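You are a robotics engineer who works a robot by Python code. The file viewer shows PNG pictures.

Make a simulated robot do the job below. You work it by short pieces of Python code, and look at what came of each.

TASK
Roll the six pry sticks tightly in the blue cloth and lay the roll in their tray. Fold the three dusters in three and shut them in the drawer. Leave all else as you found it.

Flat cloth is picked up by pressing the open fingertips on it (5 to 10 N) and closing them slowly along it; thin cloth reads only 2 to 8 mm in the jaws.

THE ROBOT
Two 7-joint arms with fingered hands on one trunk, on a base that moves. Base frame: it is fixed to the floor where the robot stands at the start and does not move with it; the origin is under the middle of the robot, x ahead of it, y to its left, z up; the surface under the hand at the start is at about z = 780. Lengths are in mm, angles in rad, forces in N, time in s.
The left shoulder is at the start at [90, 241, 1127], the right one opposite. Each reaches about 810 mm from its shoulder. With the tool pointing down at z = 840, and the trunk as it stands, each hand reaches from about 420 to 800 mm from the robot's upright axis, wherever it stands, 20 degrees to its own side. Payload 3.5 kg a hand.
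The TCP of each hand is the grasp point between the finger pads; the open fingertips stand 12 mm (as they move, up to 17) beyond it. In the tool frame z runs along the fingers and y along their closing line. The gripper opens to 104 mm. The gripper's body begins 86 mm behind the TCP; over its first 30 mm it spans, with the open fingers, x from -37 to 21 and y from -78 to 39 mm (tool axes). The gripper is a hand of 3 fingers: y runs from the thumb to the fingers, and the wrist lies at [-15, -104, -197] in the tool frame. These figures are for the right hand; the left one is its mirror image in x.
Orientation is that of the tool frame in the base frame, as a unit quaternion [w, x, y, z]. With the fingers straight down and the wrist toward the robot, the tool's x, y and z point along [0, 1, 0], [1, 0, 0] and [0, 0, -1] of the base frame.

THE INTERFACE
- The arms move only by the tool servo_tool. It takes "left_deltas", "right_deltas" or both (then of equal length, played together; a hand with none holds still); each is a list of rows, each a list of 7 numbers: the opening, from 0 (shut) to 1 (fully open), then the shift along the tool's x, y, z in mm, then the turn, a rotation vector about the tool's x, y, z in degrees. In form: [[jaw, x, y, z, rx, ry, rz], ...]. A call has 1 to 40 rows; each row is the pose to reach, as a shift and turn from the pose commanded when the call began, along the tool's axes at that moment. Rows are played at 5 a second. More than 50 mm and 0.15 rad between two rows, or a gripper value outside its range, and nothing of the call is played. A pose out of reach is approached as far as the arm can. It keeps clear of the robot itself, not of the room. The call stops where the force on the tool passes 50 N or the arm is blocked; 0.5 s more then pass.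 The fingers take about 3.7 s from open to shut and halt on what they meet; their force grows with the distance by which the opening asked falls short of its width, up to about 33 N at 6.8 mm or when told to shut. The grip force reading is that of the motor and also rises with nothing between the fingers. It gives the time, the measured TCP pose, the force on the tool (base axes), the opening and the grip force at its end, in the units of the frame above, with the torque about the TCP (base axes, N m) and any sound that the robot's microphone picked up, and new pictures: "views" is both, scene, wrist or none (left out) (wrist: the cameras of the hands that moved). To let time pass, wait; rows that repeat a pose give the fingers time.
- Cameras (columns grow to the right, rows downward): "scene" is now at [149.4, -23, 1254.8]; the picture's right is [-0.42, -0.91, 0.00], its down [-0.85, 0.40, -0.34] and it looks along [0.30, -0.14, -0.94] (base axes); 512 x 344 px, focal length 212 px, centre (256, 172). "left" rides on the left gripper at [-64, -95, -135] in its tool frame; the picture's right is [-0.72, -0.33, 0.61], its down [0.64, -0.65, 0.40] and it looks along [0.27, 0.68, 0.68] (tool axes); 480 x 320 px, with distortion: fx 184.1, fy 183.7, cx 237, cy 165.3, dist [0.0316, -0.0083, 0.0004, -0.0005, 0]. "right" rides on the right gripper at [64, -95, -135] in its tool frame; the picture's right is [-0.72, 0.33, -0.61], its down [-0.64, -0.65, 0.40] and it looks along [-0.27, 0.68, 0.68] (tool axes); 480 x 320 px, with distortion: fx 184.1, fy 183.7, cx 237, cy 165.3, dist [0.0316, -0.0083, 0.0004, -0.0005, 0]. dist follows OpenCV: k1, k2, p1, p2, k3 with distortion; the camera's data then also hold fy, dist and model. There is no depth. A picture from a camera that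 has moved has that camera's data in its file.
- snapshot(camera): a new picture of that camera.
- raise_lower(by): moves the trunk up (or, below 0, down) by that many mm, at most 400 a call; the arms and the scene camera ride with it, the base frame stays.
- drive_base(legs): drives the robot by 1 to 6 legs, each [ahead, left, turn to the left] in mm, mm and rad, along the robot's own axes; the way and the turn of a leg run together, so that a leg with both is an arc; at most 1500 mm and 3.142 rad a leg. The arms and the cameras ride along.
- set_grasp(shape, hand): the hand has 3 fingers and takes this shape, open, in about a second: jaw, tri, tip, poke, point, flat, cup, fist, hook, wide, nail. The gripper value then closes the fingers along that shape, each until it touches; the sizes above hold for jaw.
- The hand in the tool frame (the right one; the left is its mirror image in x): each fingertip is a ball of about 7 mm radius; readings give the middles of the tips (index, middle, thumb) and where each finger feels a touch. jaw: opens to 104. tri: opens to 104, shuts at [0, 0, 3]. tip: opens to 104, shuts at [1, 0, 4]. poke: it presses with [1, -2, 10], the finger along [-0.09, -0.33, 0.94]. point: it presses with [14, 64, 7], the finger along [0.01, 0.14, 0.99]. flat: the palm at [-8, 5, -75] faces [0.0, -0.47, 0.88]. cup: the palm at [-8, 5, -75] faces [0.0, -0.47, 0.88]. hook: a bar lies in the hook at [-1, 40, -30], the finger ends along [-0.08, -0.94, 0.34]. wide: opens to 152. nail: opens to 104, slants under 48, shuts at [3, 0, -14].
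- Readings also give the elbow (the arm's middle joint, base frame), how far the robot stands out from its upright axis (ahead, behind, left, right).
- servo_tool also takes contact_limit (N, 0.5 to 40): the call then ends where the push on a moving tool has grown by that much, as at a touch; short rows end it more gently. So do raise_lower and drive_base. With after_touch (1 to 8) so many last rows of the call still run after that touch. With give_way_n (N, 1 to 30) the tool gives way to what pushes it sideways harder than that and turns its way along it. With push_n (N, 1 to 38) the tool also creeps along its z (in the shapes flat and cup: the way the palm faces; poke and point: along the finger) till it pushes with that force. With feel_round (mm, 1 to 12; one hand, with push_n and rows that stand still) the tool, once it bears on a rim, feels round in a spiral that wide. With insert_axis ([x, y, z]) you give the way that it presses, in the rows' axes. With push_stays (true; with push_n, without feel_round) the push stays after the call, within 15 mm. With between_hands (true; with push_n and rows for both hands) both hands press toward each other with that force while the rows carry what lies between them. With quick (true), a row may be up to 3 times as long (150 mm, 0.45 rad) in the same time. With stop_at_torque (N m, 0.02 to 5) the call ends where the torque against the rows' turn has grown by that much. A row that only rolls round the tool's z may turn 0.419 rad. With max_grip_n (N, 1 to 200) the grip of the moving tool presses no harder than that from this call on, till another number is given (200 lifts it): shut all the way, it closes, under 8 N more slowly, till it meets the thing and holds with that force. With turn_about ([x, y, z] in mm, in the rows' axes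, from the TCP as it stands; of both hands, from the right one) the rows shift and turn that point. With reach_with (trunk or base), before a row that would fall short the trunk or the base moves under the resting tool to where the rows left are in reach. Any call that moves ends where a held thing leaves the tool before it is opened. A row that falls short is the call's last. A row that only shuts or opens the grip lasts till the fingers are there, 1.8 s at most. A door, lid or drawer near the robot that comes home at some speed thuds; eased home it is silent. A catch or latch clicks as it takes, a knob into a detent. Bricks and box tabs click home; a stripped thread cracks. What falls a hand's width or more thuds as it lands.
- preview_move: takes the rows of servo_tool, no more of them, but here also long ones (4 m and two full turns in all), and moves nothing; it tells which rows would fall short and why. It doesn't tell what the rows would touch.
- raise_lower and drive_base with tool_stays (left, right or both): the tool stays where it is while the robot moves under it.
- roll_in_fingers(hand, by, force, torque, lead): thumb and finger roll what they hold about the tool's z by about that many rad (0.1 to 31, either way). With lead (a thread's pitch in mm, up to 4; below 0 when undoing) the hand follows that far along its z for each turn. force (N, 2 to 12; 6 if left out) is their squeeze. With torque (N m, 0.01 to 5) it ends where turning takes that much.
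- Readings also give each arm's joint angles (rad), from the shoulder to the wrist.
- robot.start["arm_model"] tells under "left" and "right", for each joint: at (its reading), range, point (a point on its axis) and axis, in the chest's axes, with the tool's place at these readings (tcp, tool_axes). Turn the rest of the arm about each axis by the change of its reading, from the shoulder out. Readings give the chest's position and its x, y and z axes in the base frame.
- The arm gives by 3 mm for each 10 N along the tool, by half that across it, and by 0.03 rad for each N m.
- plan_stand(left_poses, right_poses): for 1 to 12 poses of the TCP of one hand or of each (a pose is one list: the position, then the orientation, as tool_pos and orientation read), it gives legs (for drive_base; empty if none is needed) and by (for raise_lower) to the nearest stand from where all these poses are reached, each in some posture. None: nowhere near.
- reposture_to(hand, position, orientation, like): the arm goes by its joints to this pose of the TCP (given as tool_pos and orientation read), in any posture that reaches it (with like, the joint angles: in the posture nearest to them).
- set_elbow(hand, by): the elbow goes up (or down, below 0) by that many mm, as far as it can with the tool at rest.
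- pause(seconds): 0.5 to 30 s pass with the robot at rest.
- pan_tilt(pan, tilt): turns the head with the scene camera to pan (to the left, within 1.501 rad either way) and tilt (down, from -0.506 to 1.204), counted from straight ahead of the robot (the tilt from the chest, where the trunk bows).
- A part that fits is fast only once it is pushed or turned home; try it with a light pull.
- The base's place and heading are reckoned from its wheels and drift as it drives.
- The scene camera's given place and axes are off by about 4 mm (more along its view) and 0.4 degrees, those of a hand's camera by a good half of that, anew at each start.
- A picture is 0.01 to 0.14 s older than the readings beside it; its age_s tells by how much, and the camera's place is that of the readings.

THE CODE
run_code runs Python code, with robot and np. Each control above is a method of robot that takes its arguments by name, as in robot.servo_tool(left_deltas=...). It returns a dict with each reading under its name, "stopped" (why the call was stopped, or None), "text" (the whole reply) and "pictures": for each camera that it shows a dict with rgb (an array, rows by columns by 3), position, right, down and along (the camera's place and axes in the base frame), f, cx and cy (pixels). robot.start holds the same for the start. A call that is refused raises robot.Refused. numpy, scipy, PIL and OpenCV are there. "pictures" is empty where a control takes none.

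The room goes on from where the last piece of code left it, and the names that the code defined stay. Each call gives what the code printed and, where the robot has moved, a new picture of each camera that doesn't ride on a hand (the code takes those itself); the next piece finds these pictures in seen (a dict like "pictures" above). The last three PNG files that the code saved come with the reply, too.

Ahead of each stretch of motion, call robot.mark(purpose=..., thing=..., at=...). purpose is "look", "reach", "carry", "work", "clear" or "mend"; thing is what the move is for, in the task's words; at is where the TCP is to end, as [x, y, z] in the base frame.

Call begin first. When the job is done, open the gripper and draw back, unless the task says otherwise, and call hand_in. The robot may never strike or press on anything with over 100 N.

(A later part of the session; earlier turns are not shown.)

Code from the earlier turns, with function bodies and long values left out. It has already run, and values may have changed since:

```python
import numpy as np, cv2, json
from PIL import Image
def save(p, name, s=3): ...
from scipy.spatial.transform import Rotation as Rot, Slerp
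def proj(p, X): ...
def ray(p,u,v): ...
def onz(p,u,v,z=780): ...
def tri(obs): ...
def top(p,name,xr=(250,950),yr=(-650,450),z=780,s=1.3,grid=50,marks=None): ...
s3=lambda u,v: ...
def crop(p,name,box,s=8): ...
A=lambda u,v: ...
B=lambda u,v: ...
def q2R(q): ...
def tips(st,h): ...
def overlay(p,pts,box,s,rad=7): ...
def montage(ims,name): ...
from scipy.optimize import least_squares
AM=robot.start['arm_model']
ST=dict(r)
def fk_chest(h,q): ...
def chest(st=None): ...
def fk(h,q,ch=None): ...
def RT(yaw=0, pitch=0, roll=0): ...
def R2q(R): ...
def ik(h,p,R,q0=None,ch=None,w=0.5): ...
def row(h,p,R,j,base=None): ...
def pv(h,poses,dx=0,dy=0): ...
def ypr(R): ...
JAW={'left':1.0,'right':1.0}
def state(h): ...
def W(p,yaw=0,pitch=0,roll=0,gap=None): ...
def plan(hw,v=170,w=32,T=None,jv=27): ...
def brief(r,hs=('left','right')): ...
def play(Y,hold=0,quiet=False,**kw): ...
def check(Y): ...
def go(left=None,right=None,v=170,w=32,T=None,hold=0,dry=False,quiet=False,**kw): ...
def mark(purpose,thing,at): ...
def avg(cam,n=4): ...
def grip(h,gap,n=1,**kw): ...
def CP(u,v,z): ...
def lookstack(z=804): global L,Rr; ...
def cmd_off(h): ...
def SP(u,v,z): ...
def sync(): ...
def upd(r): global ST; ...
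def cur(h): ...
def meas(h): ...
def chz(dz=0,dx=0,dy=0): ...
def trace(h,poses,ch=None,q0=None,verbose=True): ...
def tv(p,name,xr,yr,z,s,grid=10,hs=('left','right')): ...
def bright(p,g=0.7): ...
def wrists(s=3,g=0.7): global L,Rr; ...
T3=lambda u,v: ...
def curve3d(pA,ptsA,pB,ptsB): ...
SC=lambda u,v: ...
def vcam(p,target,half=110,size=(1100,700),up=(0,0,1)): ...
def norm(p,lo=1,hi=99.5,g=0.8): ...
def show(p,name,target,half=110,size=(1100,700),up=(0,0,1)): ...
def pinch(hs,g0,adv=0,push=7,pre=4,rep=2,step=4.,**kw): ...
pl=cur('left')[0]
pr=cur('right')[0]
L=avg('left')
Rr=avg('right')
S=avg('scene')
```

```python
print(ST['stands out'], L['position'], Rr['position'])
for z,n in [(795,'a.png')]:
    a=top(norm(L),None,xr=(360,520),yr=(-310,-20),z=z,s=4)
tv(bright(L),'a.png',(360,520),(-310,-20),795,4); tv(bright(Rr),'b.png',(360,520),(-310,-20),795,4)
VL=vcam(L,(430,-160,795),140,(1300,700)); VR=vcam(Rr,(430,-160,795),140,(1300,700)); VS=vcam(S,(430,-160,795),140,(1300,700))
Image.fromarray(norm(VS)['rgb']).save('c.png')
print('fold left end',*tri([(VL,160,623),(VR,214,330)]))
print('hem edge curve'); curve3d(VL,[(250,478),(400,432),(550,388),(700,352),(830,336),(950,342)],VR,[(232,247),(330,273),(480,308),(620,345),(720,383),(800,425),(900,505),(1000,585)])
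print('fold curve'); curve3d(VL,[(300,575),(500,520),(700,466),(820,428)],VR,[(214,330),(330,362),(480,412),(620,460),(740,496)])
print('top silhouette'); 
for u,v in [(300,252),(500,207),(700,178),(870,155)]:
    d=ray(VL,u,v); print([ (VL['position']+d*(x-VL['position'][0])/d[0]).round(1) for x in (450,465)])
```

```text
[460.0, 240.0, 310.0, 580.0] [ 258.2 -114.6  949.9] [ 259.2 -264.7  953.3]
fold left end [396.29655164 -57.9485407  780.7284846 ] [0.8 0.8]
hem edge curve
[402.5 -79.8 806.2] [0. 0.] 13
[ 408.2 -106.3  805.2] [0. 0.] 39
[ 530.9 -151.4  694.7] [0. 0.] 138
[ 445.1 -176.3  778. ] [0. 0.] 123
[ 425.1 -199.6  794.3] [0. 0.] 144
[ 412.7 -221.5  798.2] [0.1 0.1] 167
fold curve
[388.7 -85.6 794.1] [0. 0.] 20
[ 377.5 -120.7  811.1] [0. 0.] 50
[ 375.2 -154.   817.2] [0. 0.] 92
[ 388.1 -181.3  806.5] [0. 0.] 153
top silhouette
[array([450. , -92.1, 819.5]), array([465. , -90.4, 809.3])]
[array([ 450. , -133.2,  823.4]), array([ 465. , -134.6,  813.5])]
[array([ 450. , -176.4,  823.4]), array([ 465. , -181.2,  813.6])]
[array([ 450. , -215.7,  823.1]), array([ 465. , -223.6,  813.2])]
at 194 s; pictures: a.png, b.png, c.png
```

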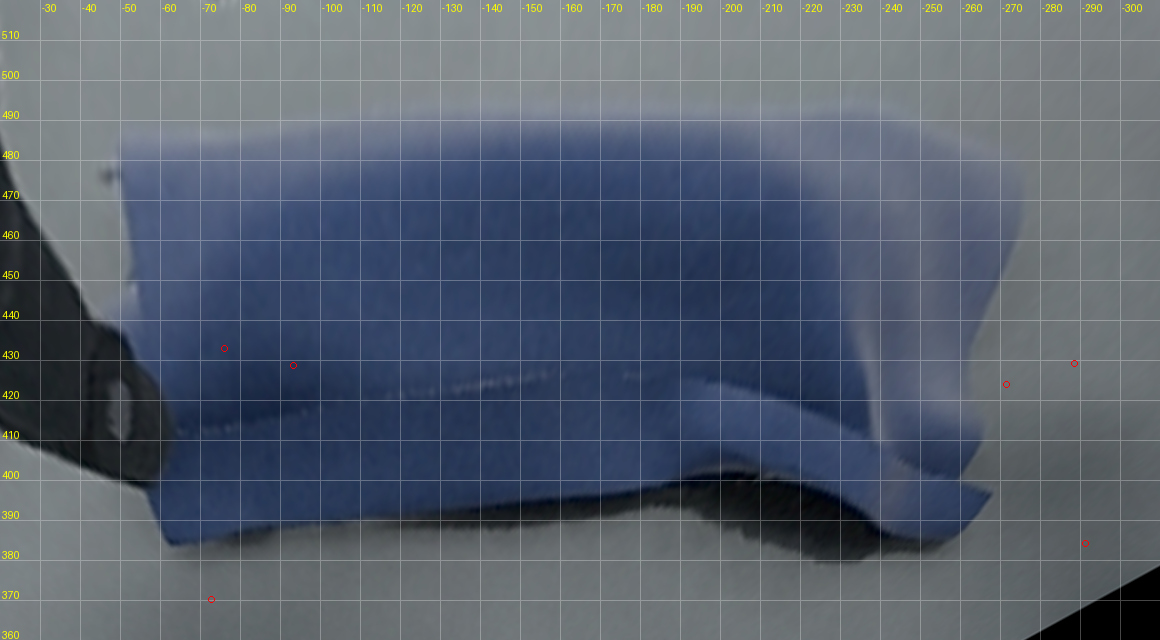

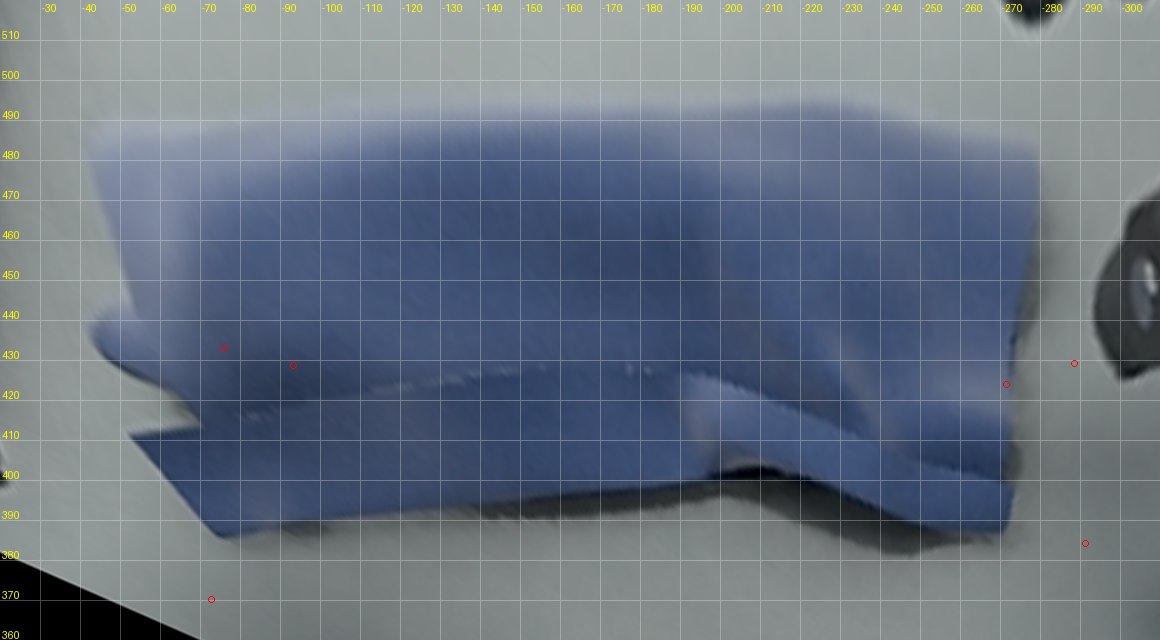

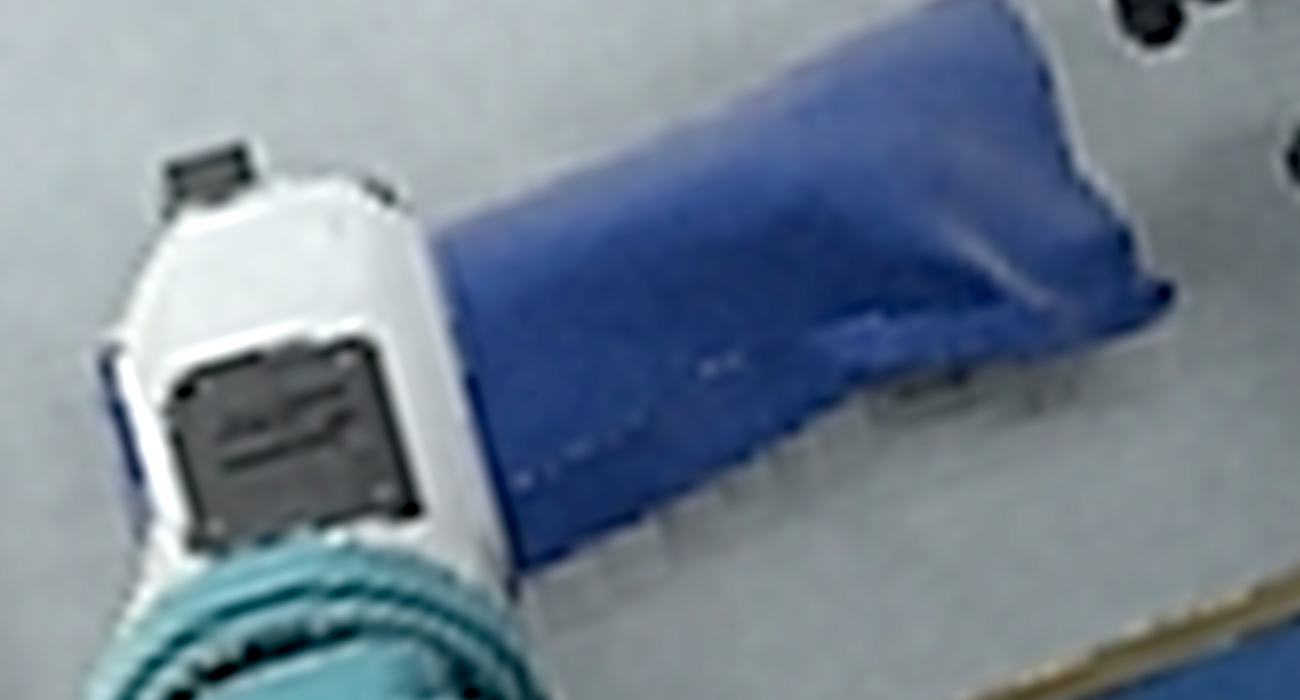

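```python
import inspect
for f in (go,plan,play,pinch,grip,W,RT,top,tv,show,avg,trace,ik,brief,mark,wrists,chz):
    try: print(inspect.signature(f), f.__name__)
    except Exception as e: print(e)
print(ST['text'][:2500] if 'text' in ST else ST.keys())
S=avg('scene'); save(S,'s.png',2)
wrists()
```

```text
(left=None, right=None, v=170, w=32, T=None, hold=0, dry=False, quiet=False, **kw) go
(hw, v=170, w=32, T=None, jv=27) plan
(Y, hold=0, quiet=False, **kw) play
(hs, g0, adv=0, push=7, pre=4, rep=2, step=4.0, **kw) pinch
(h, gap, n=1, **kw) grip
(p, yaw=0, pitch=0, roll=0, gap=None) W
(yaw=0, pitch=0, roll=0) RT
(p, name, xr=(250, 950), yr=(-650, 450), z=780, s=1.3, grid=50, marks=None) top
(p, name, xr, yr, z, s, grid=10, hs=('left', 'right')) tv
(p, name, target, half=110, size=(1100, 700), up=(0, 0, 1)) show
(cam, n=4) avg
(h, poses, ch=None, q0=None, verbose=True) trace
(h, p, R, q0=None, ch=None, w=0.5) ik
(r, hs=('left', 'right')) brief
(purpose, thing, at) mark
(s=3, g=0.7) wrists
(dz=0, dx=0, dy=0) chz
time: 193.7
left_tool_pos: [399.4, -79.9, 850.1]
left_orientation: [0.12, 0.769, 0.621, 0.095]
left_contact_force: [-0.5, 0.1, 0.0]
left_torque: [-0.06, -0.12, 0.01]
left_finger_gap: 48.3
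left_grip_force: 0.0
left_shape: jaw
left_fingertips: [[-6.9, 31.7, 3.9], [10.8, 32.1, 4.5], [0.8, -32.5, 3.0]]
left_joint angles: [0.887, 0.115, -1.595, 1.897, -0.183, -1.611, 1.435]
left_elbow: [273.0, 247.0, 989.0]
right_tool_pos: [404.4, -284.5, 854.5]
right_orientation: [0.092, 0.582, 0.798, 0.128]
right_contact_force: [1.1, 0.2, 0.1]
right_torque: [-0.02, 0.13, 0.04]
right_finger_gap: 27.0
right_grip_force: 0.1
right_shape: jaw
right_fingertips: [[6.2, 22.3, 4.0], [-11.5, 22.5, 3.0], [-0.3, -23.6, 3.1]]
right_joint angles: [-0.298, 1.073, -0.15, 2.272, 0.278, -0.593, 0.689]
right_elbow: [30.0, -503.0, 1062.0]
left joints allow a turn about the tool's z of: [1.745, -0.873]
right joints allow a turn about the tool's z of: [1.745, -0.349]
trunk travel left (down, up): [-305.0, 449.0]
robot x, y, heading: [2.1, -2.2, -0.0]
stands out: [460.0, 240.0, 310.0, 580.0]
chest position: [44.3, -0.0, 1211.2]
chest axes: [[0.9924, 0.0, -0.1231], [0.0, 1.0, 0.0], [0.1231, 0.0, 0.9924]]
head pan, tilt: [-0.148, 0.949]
at 194 s; pictures: s.png, a.png, b.png
```

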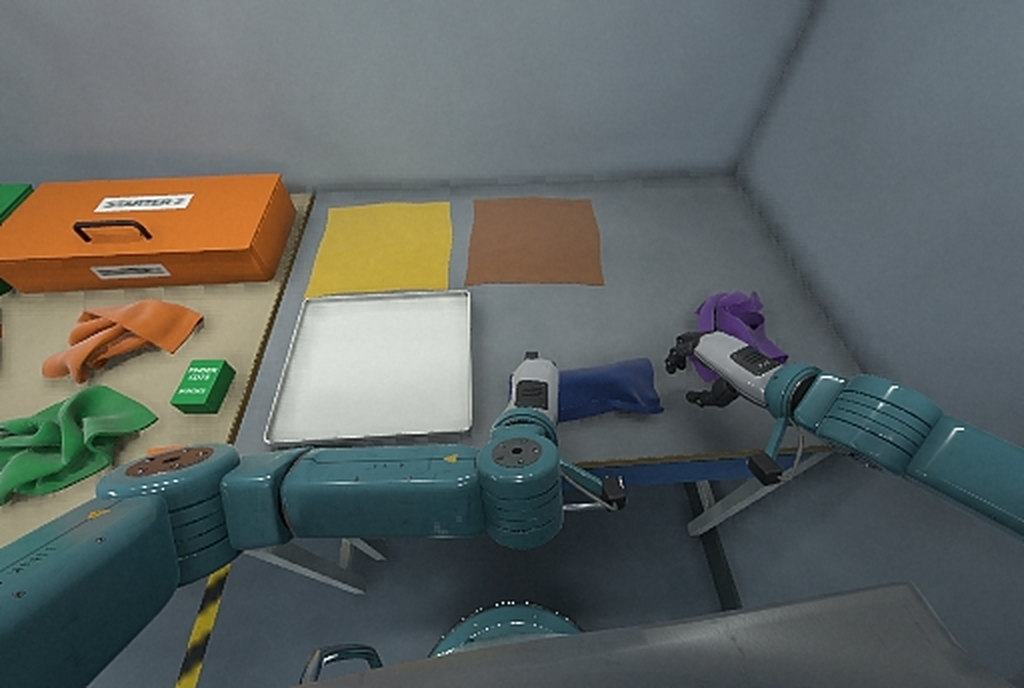

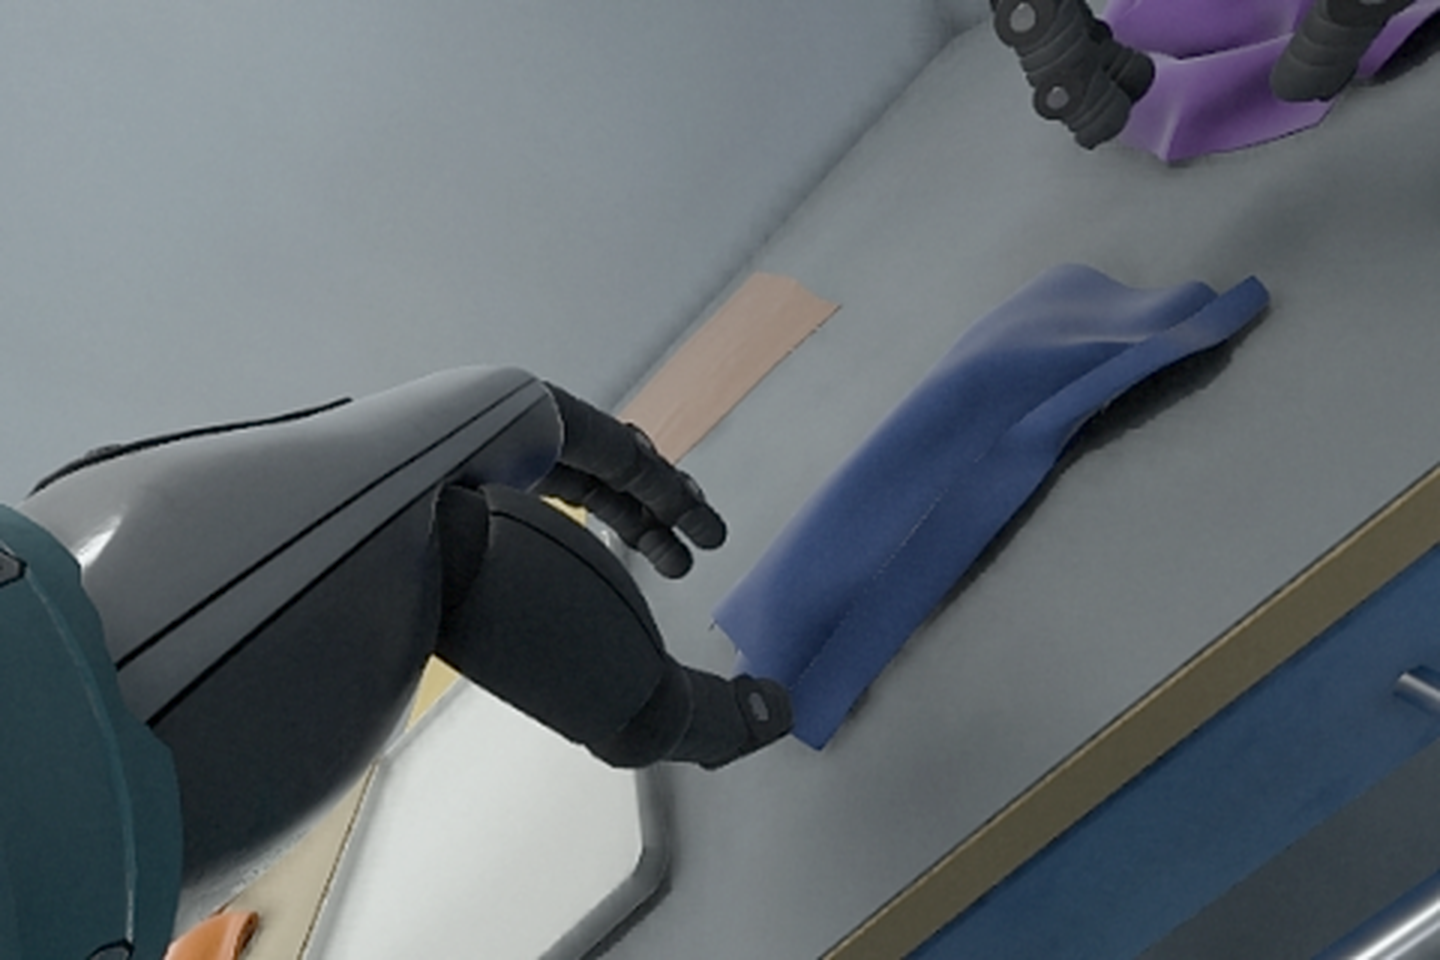

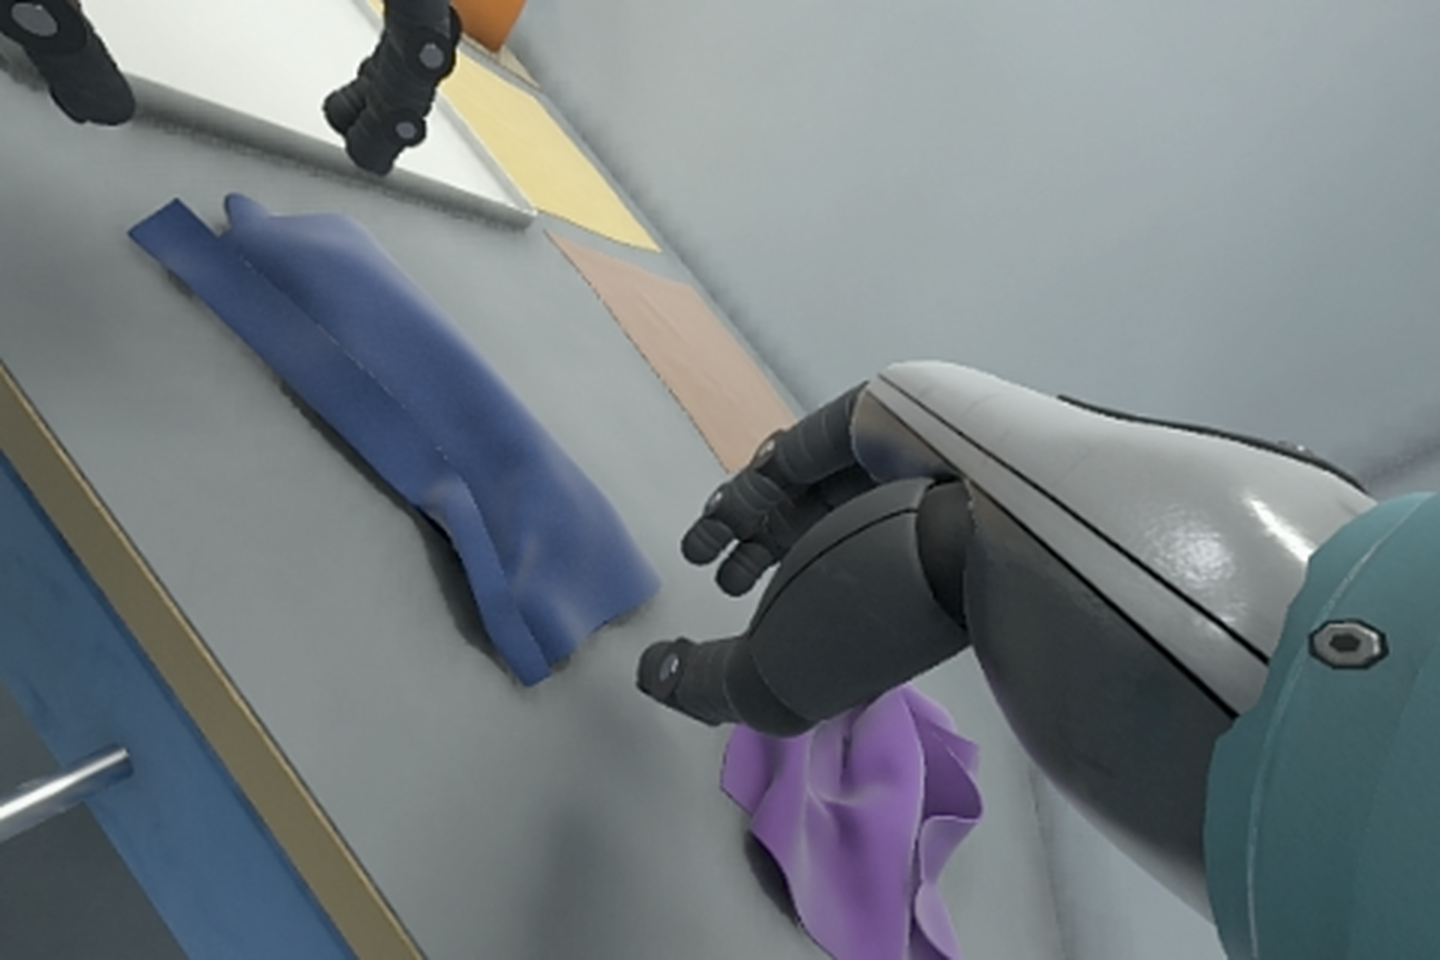

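```python
print(JAW, cur('left'), cur('right'))
```

```text
{'left': 0.48076923076923084, 'right': 0.2884615384615384} (array([399.44608844, -79.7112438 , 850.11902166]), array([[ 0.2110049 ,  0.93190008,  0.29502402],
       [ 0.97748062, -0.20025949, -0.06654159],
       [-0.00292875,  0.30242087, -0.95317   ]])) (array([ 404.55246241, -284.71647687,  854.58527674]), array([[-0.30588499,  0.90497973,  0.29571281],
       [ 0.95206602,  0.29005094,  0.09716347],
       [ 0.00215919,  0.31125897, -0.95032268]]))
at 194 s; pictures: none, as the robot has not moved
```

```python
wl=[W((440,-150,852),-6,8,0,46),W((454,-163,830),-4,3,0,45),W((454,-163,816),-4,3,0,45)]
wr=[W((440,-330,880),22,14,0,34),W((480,-360,900),25,10,0,40),W((495,-370,905),25,10,0,44)]
trace('left',wl); trace('right',wr)
go(left=wl,right=wr,dry=True)
top(L,'tl.png',(370,500),(-300,-30),803,4,10); top(Rr,'tr.png',(370,500),(-300,-30),803,4,10)
```

```text
l [ 440 -150  852   -6    8    0] err 0.0 margin 0.21 j2 elb [ 279.  156. 1012.] q4 1.45 q6 -1.57
   l [ 454 -163  830   -4    3    0] err 0.0 margin 0.13 j2 elb [ 275.  132. 1020.] q4 1.24 q6 -1.48
   l [ 454 -163  816   -4    3    0] err 0.0 margin 0.13 j2 elb [ 271.  131. 1017.] q4 1.20 q6 -1.44
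   r [ 440 -330  880   22   14    0] err 0.0 margin 0.39 j4 elb [  76. -533. 1130.] q4 2.12 q6 -0.47
   r [ 480 -360  900   25   10    0] err 0.0 margin 0.58 j4 elb [ 101. -526. 1114.] q4 1.93 q6 -0.65
   r [ 495 -370  905   25   10    0] err 0.0 margin 0.65 j4 elb [ 110. -522. 1106.] q4 1.86 q6 -0.70
6 rows every row is in reach
left fingertips at the last pose, as now bent (base frame): [[486.0, -171.0, 814.0], [488.0, -155.0, 814.0], [422.0, -160.0, 811.0]]
right fingertips at the last pose, as now bent (base frame): [[513.0, -355.0, 905.0], [520.0, -371.0, 905.0], [475.0, -380.0, 898.0]]
at 194 s; pictures: scene, tl.png, tr.png
```

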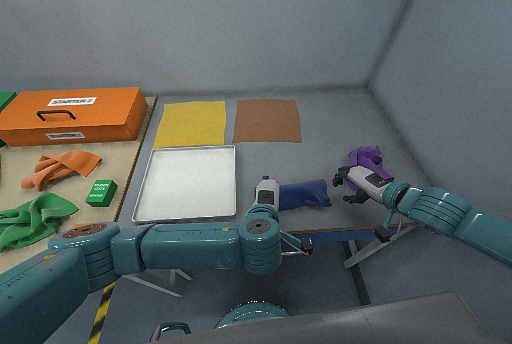

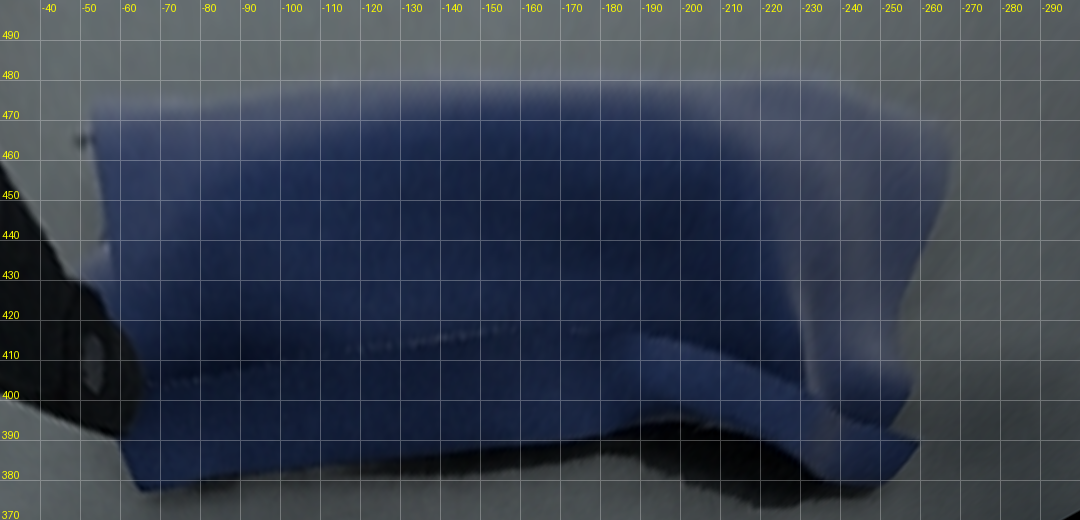

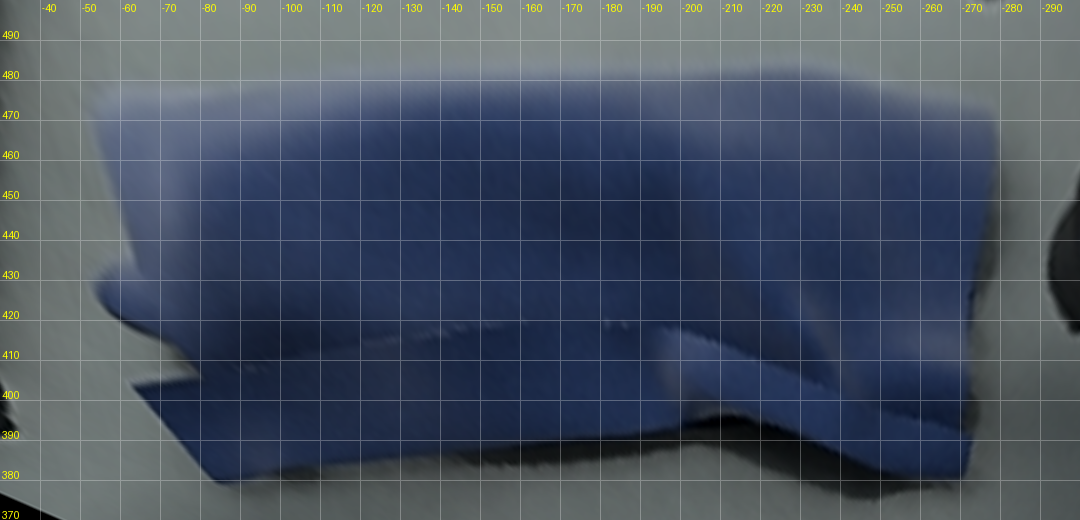

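```python
wl2=wl+[W((450,-163,806),-4,3,0,53),W((446,-163,797),-4,3,0,61)]
go(left=wl2,dry=True)
def swivel(h,p,R,ch=None,q0=None,zs=None):
    rg=np.array(AM[h]['range']); q=np.array(ST[h+'_joint angles'] if q0 is None else q0)
    q,e,el=ik(h,np.array(p,float),R,q,ch)
    for dz in (zs if zs is not None else (0,-30,-60,-90,-120)):
        def f(x):
            a,B,J=fk(h,x,ch); return np.r_[a-p,300*Rot.from_matrix(B@R.T).as_rotvec(),0.3*(J[3][2]-el[2]-dz)]
        s=least_squares(f,q,bounds=(rg[:,0]+.01,rg[:,1]-.01)); q=s.x
        m=np.minimum(q-rg[:,0],rg[:,1]-q)
        print(dz,'err %.1f'%np.linalg.norm(s.fun[:6]),fk(h,q,ch)[2][3].round(),'margin %.2f j%d'%(m.min(),m.argmin()+1),q.round(2))
p,R=cur('right'); swivel('right',p,R)
print(AM['right']['range'])
```

```text
9 rows every row is in reach
left fingertips at the last pose, as now bent (base frame): [[478.0, -171.0, 795.0], [480.0, -155.0, 795.0], [414.0, -160.0, 792.0]]
0 err 0.0 [  29. -504. 1062.] margin 0.24 j4 [-0.3   1.07 -0.15  2.27  0.28 -0.59  0.69]
-30 err 0.0 [  11. -481. 1032.] margin 0.24 j4 [-0.33  0.93 -0.05  2.27  0.42 -0.65  0.43]
-60 err 0.0 [  -4. -452. 1002.] margin 0.24 j4 [-0.33  0.77  0.04  2.27  0.54 -0.72  0.2 ]
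-90 err 0.0 [ -13. -414.  972.] margin 0.24 j4 [-0.31  0.6   0.13  2.27  0.63 -0.83 -0.02]
-120 err 0.0 [ -15. -361.  942.] margin 0.24 j4 [-0.27  0.39  0.22  2.27  0.69 -0.97 -0.25]
[[-1.15192, 2.96706], [-0.40143, 2.56563], [-2.56563, 2.56563], [0.03491, 2.51327], [-2.86234, 2.86234], [-2.00713, 2.00713], [-3.00197, 3.00197]]
at 194 s; pictures: scene
```

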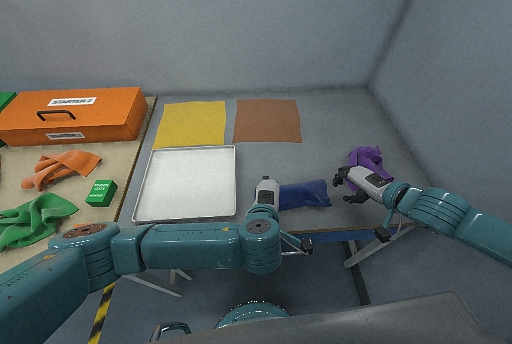

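```python
mark('reach','roll of pry sticks in the blue cloth',[446,-163,797])
r=go(left=[W((440,-148,852),-6,8,0,46),W((455,-163,834),-4,3,0,45),W((456,-163,820),-4,3,0,45)],v=120)
print(tips(ST,'left').round(1))
wrists()
show(Rr,'c.png',(446,-163,800),90)
```

```text
t 195.5 stopped: None
  left [456.7, -163.3, 820.2] [-3.9  3.1  0.1] F [0.0, -0.3, 0.3] gap 44.4 grip 0.0 elb [287.0, 132.0, 1034.0]
  + left joints allow a turn about the tool's z of [1.92, -0.175]
[[ 486.4 -170.7  818.5]
 [ 486.3 -153.9  818.5]
 [ 427.1 -161.3  816. ]]
at 195 s; pictures: scene, a.png, b.png, c.png
```

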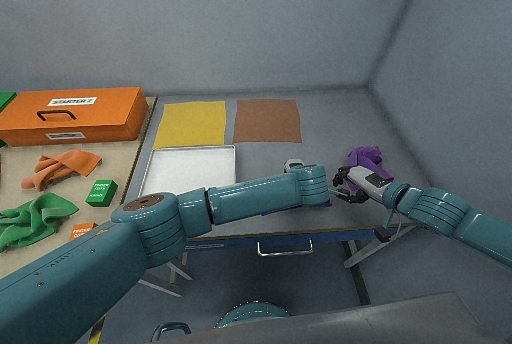

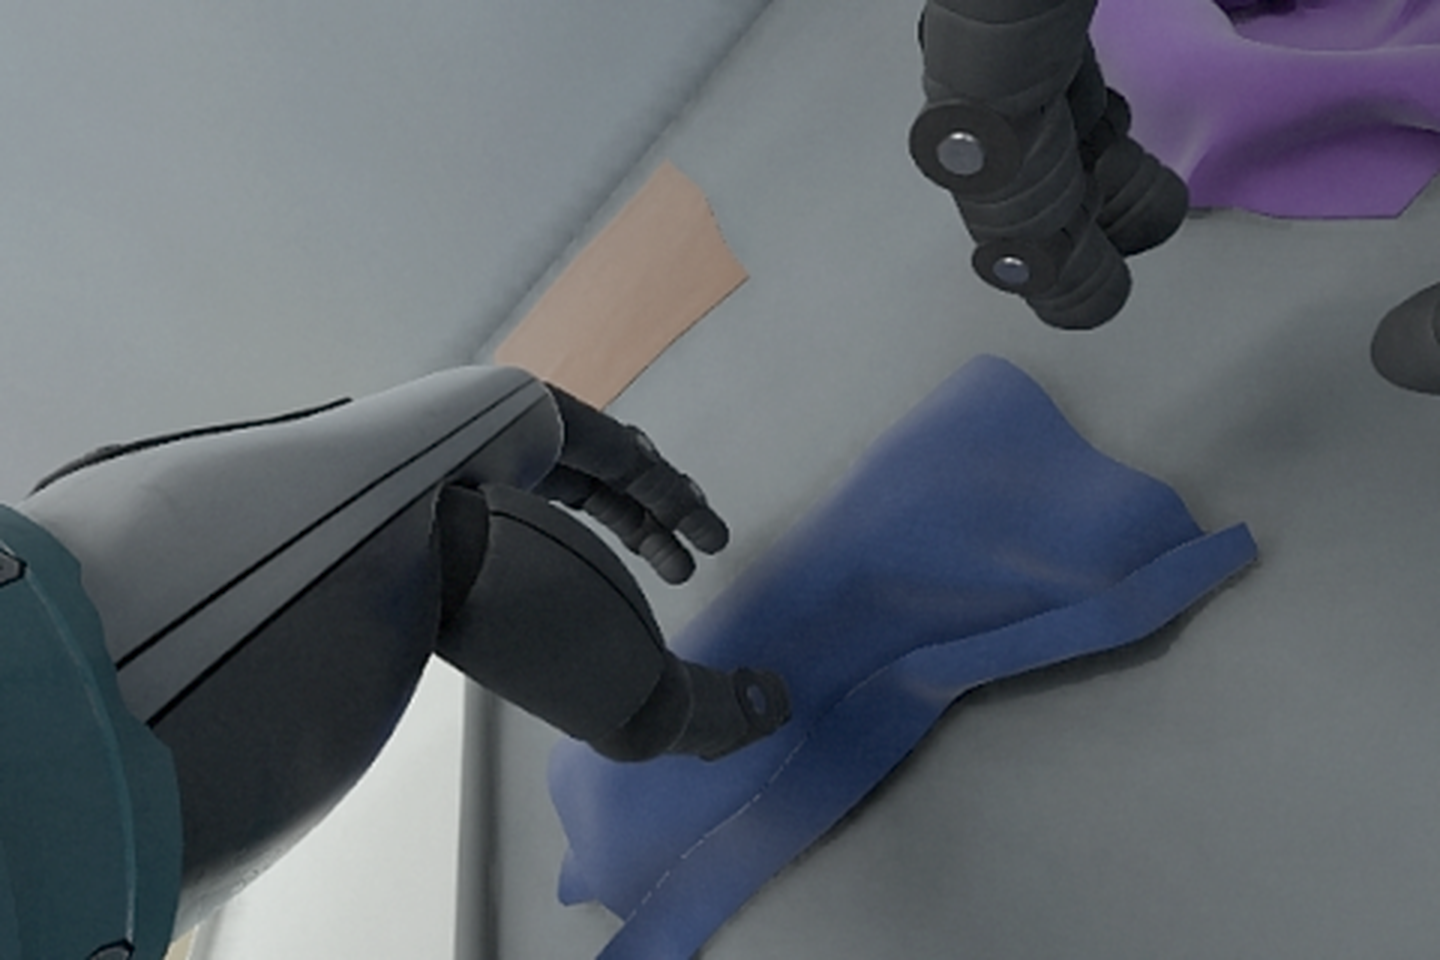

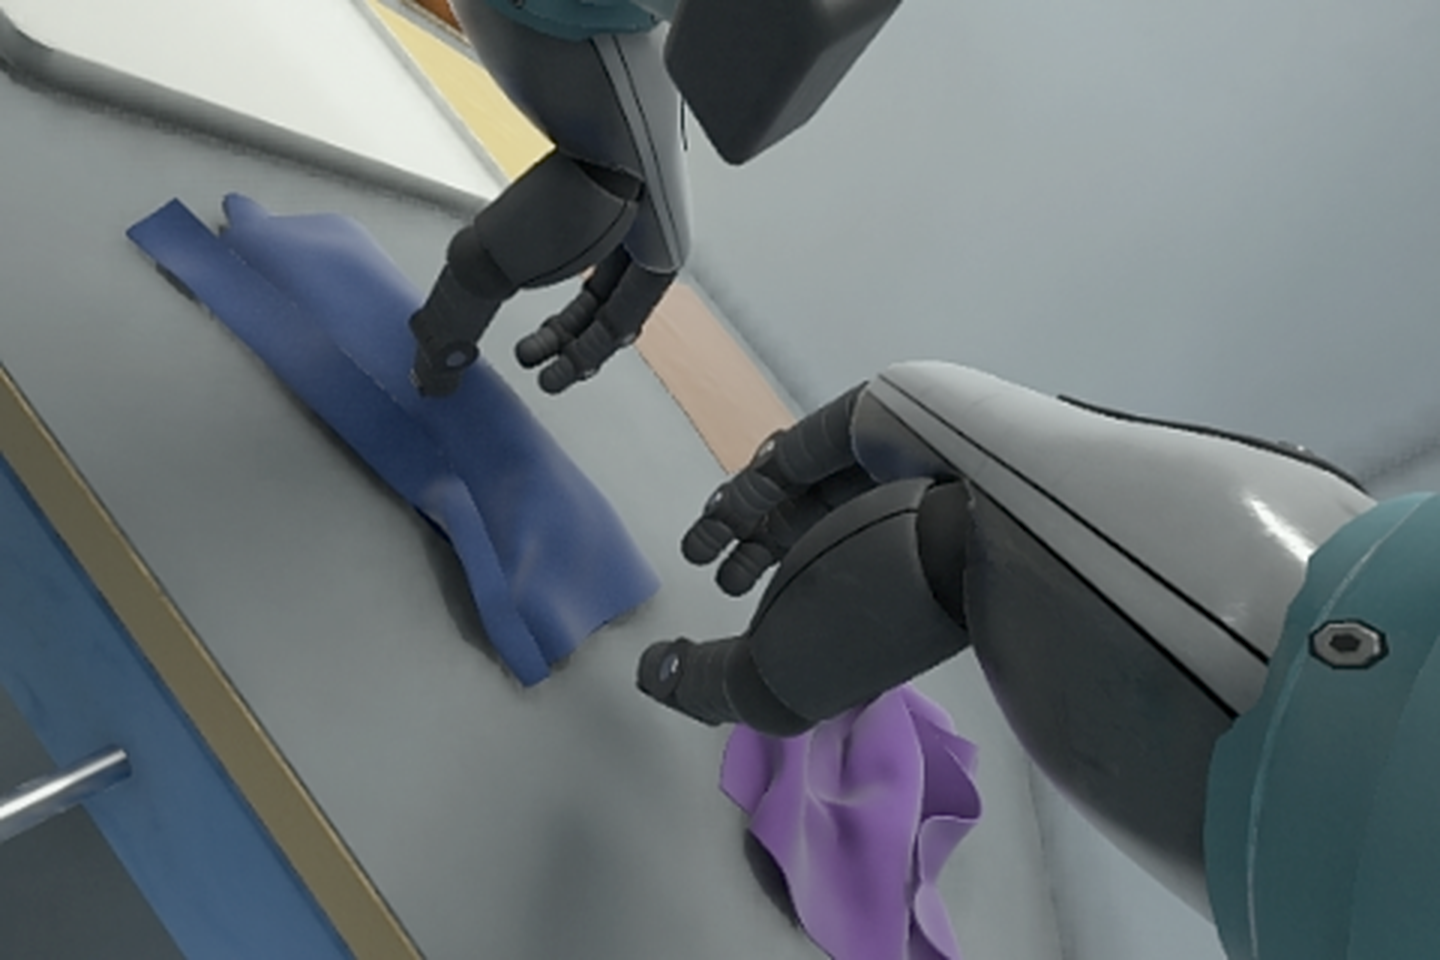

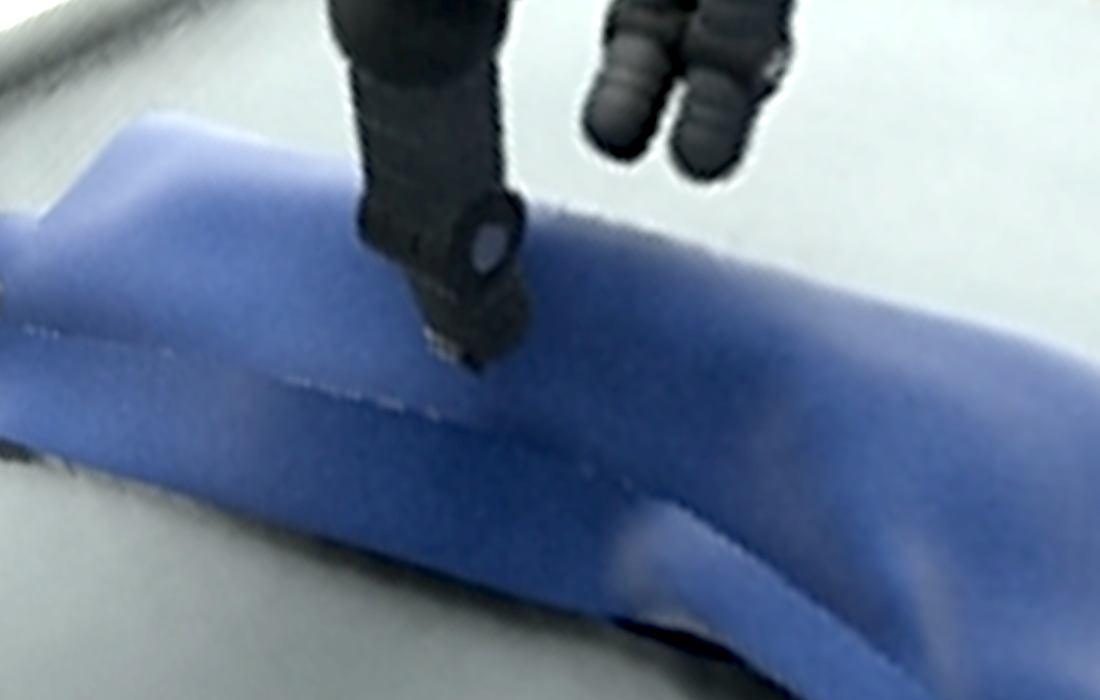

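```python
r=go(left=[W((455.5,-163,811.7),-4,3,0,47),W((450,-163,808.2),-4,3,0,56),W((446.5,-163,801.2),-4,3,0,61),W((446,-163,796.5),-4,3,0,62)],T=[0.6,0.8,0.6,0.6],contact_limit=8)
print(tips(ST,'left').round(1)); print([l for l in r['text'].split('\n') if 'touch' in l])
wrists()
show(Rr,'c.png',(446,-163,800),110)
```

```text
t 198.4 stopped: None
  left [445.9, -162.7, 796.8] [-3.9  3.1  0.1] F [-0.3, -0.2, 0.4] gap 60.9 grip 0.0 elb [277.0, 132.0, 1023.0]
  + left joints allow a turn about the tool's z of [1.92, -0.175]
[[ 484.  -170.6  794.4]
 [ 484.8 -154.4  795. ]
 [ 408.4 -160.4  792. ]]
[]
at 198 s; pictures: scene, a.png, b.png, c.png
```

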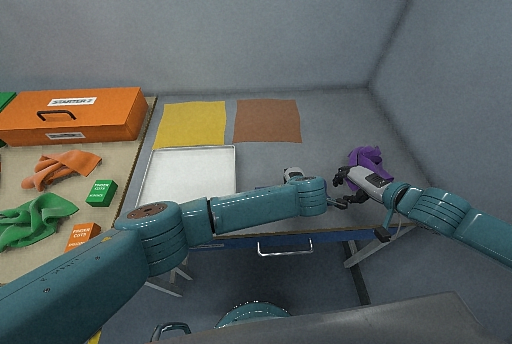

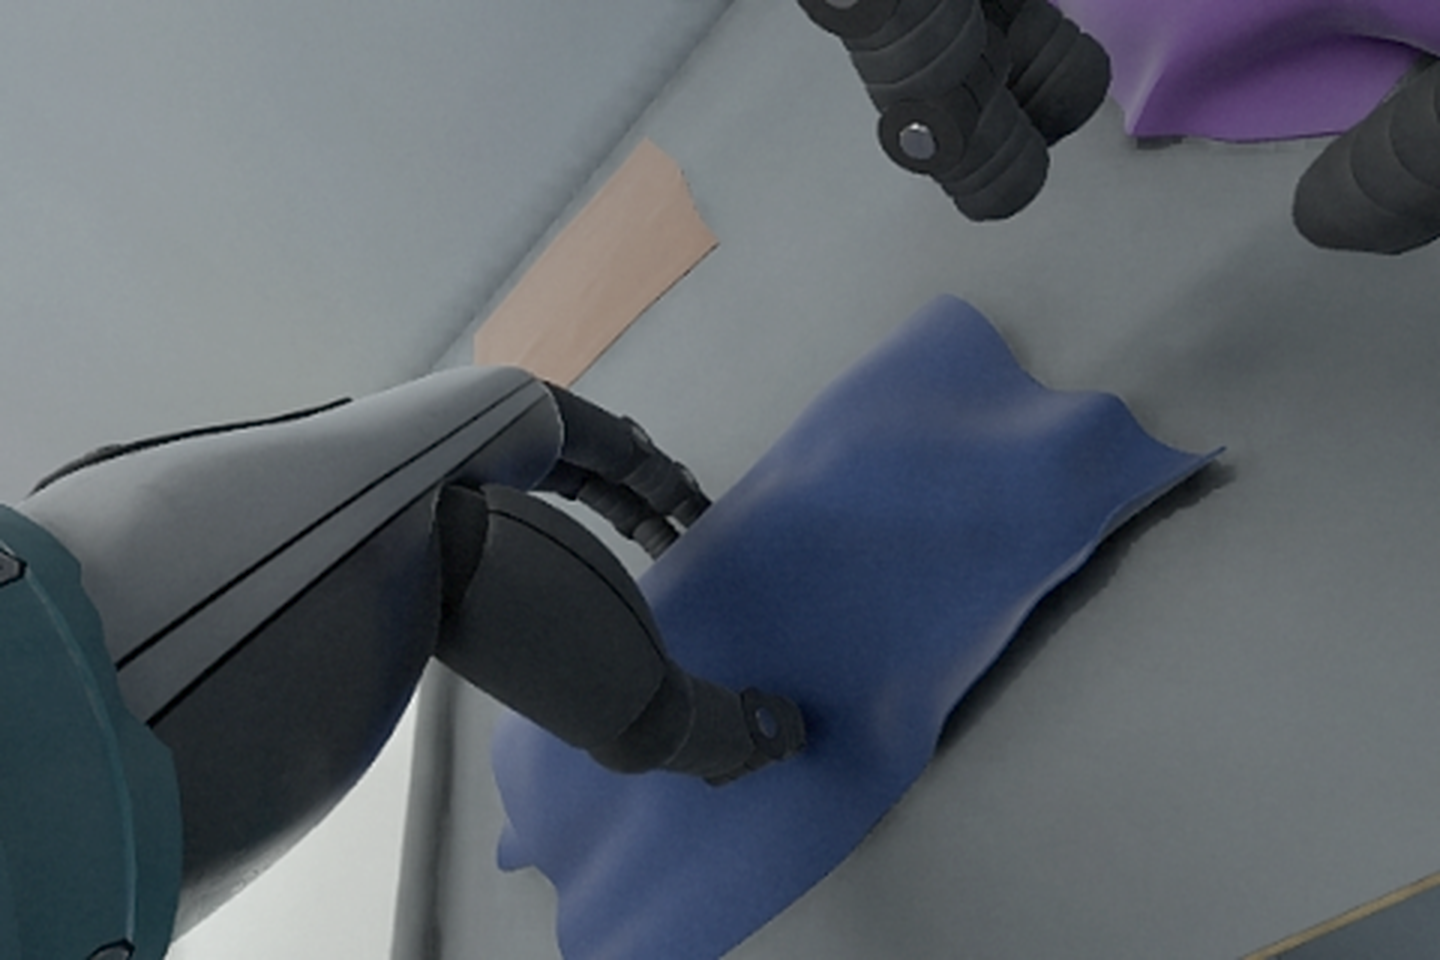

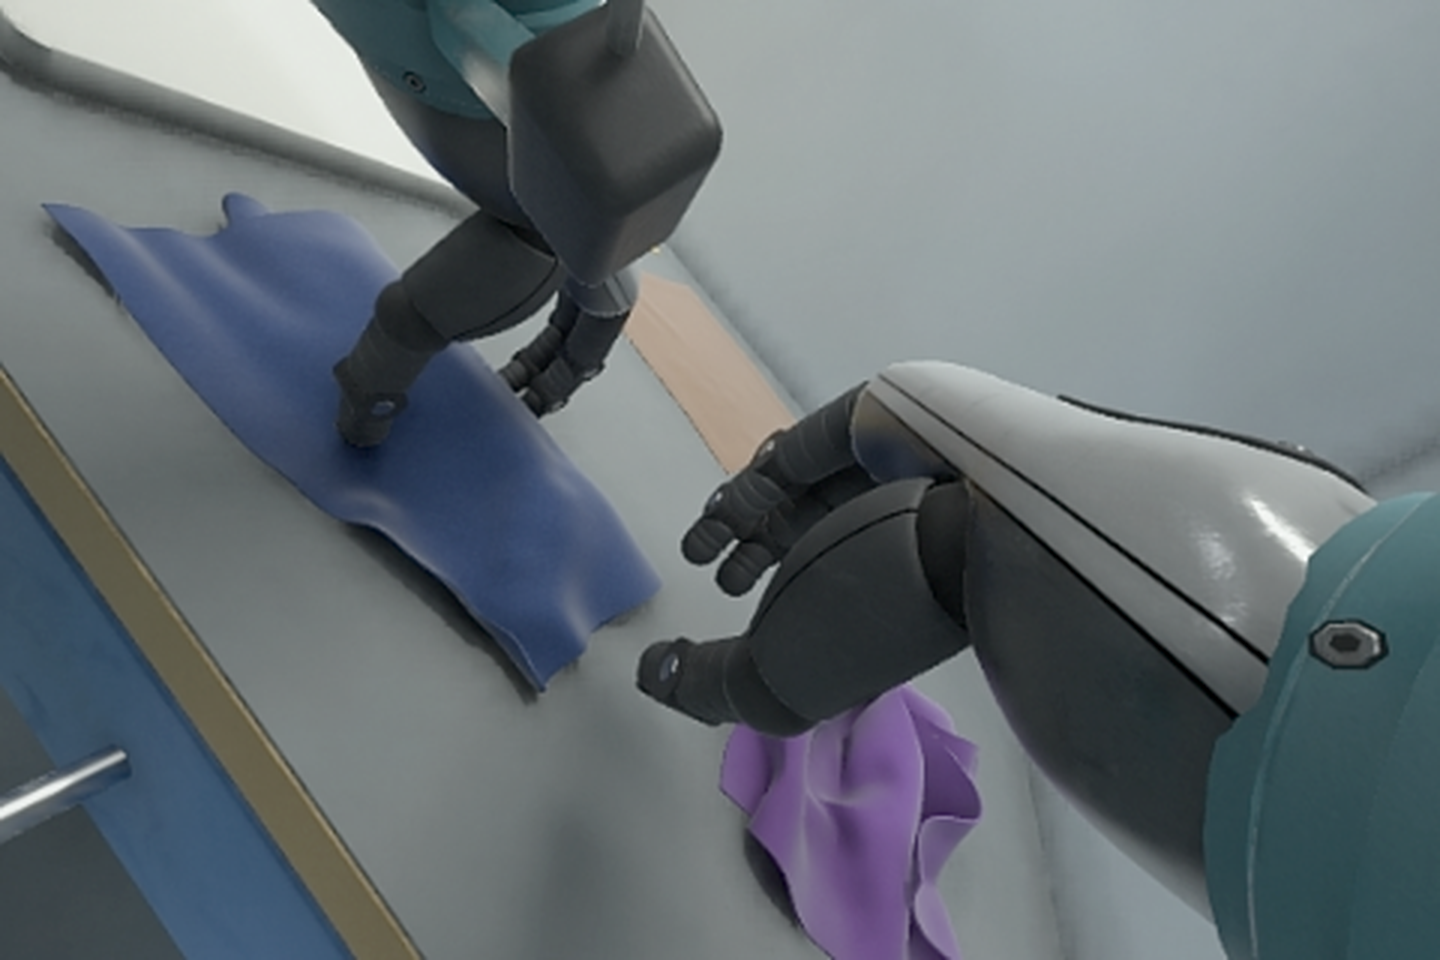

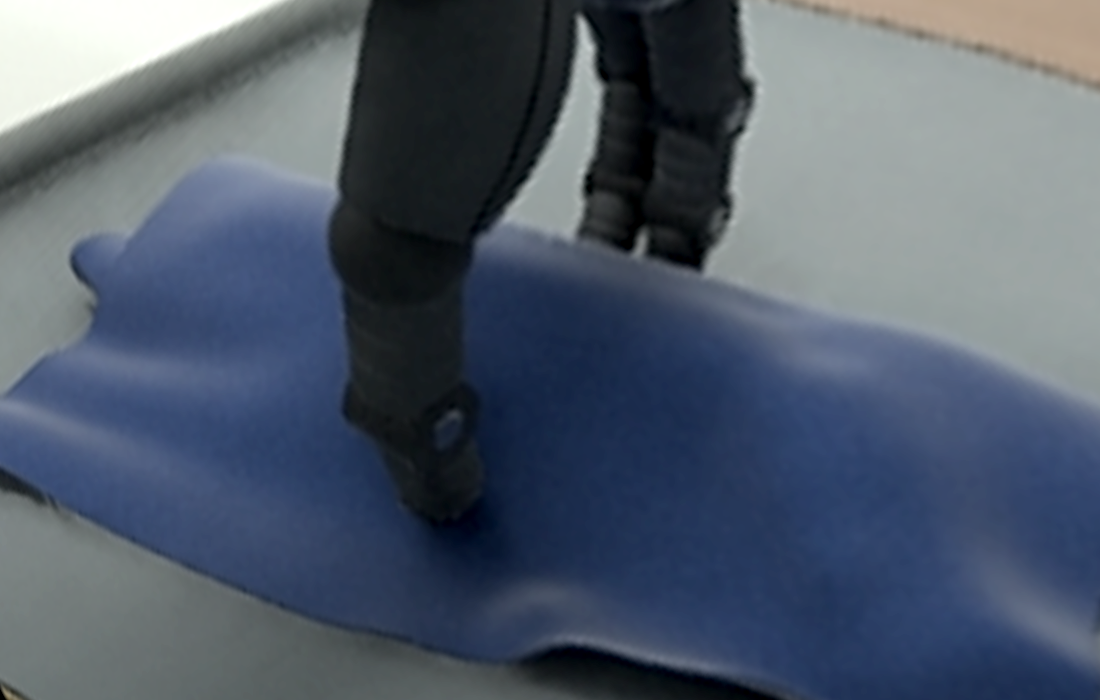

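```python
r=go(left=[W((446,-163,794.5),-4,1,0,58),W((446,-163,794.5),-4,1,0,38)],T=[0.4,1.2],hold=2,max_grip_n=12)
print(tips(ST,'left').round(1)); print([l for l in r['text'].split('\n') if 'touch' in l or 'feel' in l])
wrists()
show(Rr,'c.png',(446,-163,800),110)
```

```text
t 201.5 stopped: None
  left [446.3, -163.0, 794.8] [-4.2  0.9 -0. ] F [0.4, -0.1, 1.8] gap 47.1 grip 12.3 elb [278.0, 131.0, 1024.0]
  + left_mean force [0.3, -0.21, 1.5]
  + left_touch [[-5.7, 25.7, 3.9], [10.9, 25.5, 4.3], [-0.7, -24.3, 2.9]]
  + right_mean force [0.97, 0.44, 0.37]
  + left joints allow a turn about the tool's z of [1.92, -0.175]
[[ 478.3 -171.5  791. ]
 [ 479.2 -154.3  791.2]
 [ 417.5 -161.6  792. ]]
['left_touch: [[-5.7, 25.7, 3.9], [10.9, 25.5, 4.3], [-0.7, -24.3, 2.9]]']
at 202 s; pictures: scene, a.png, b.png, c.png
```

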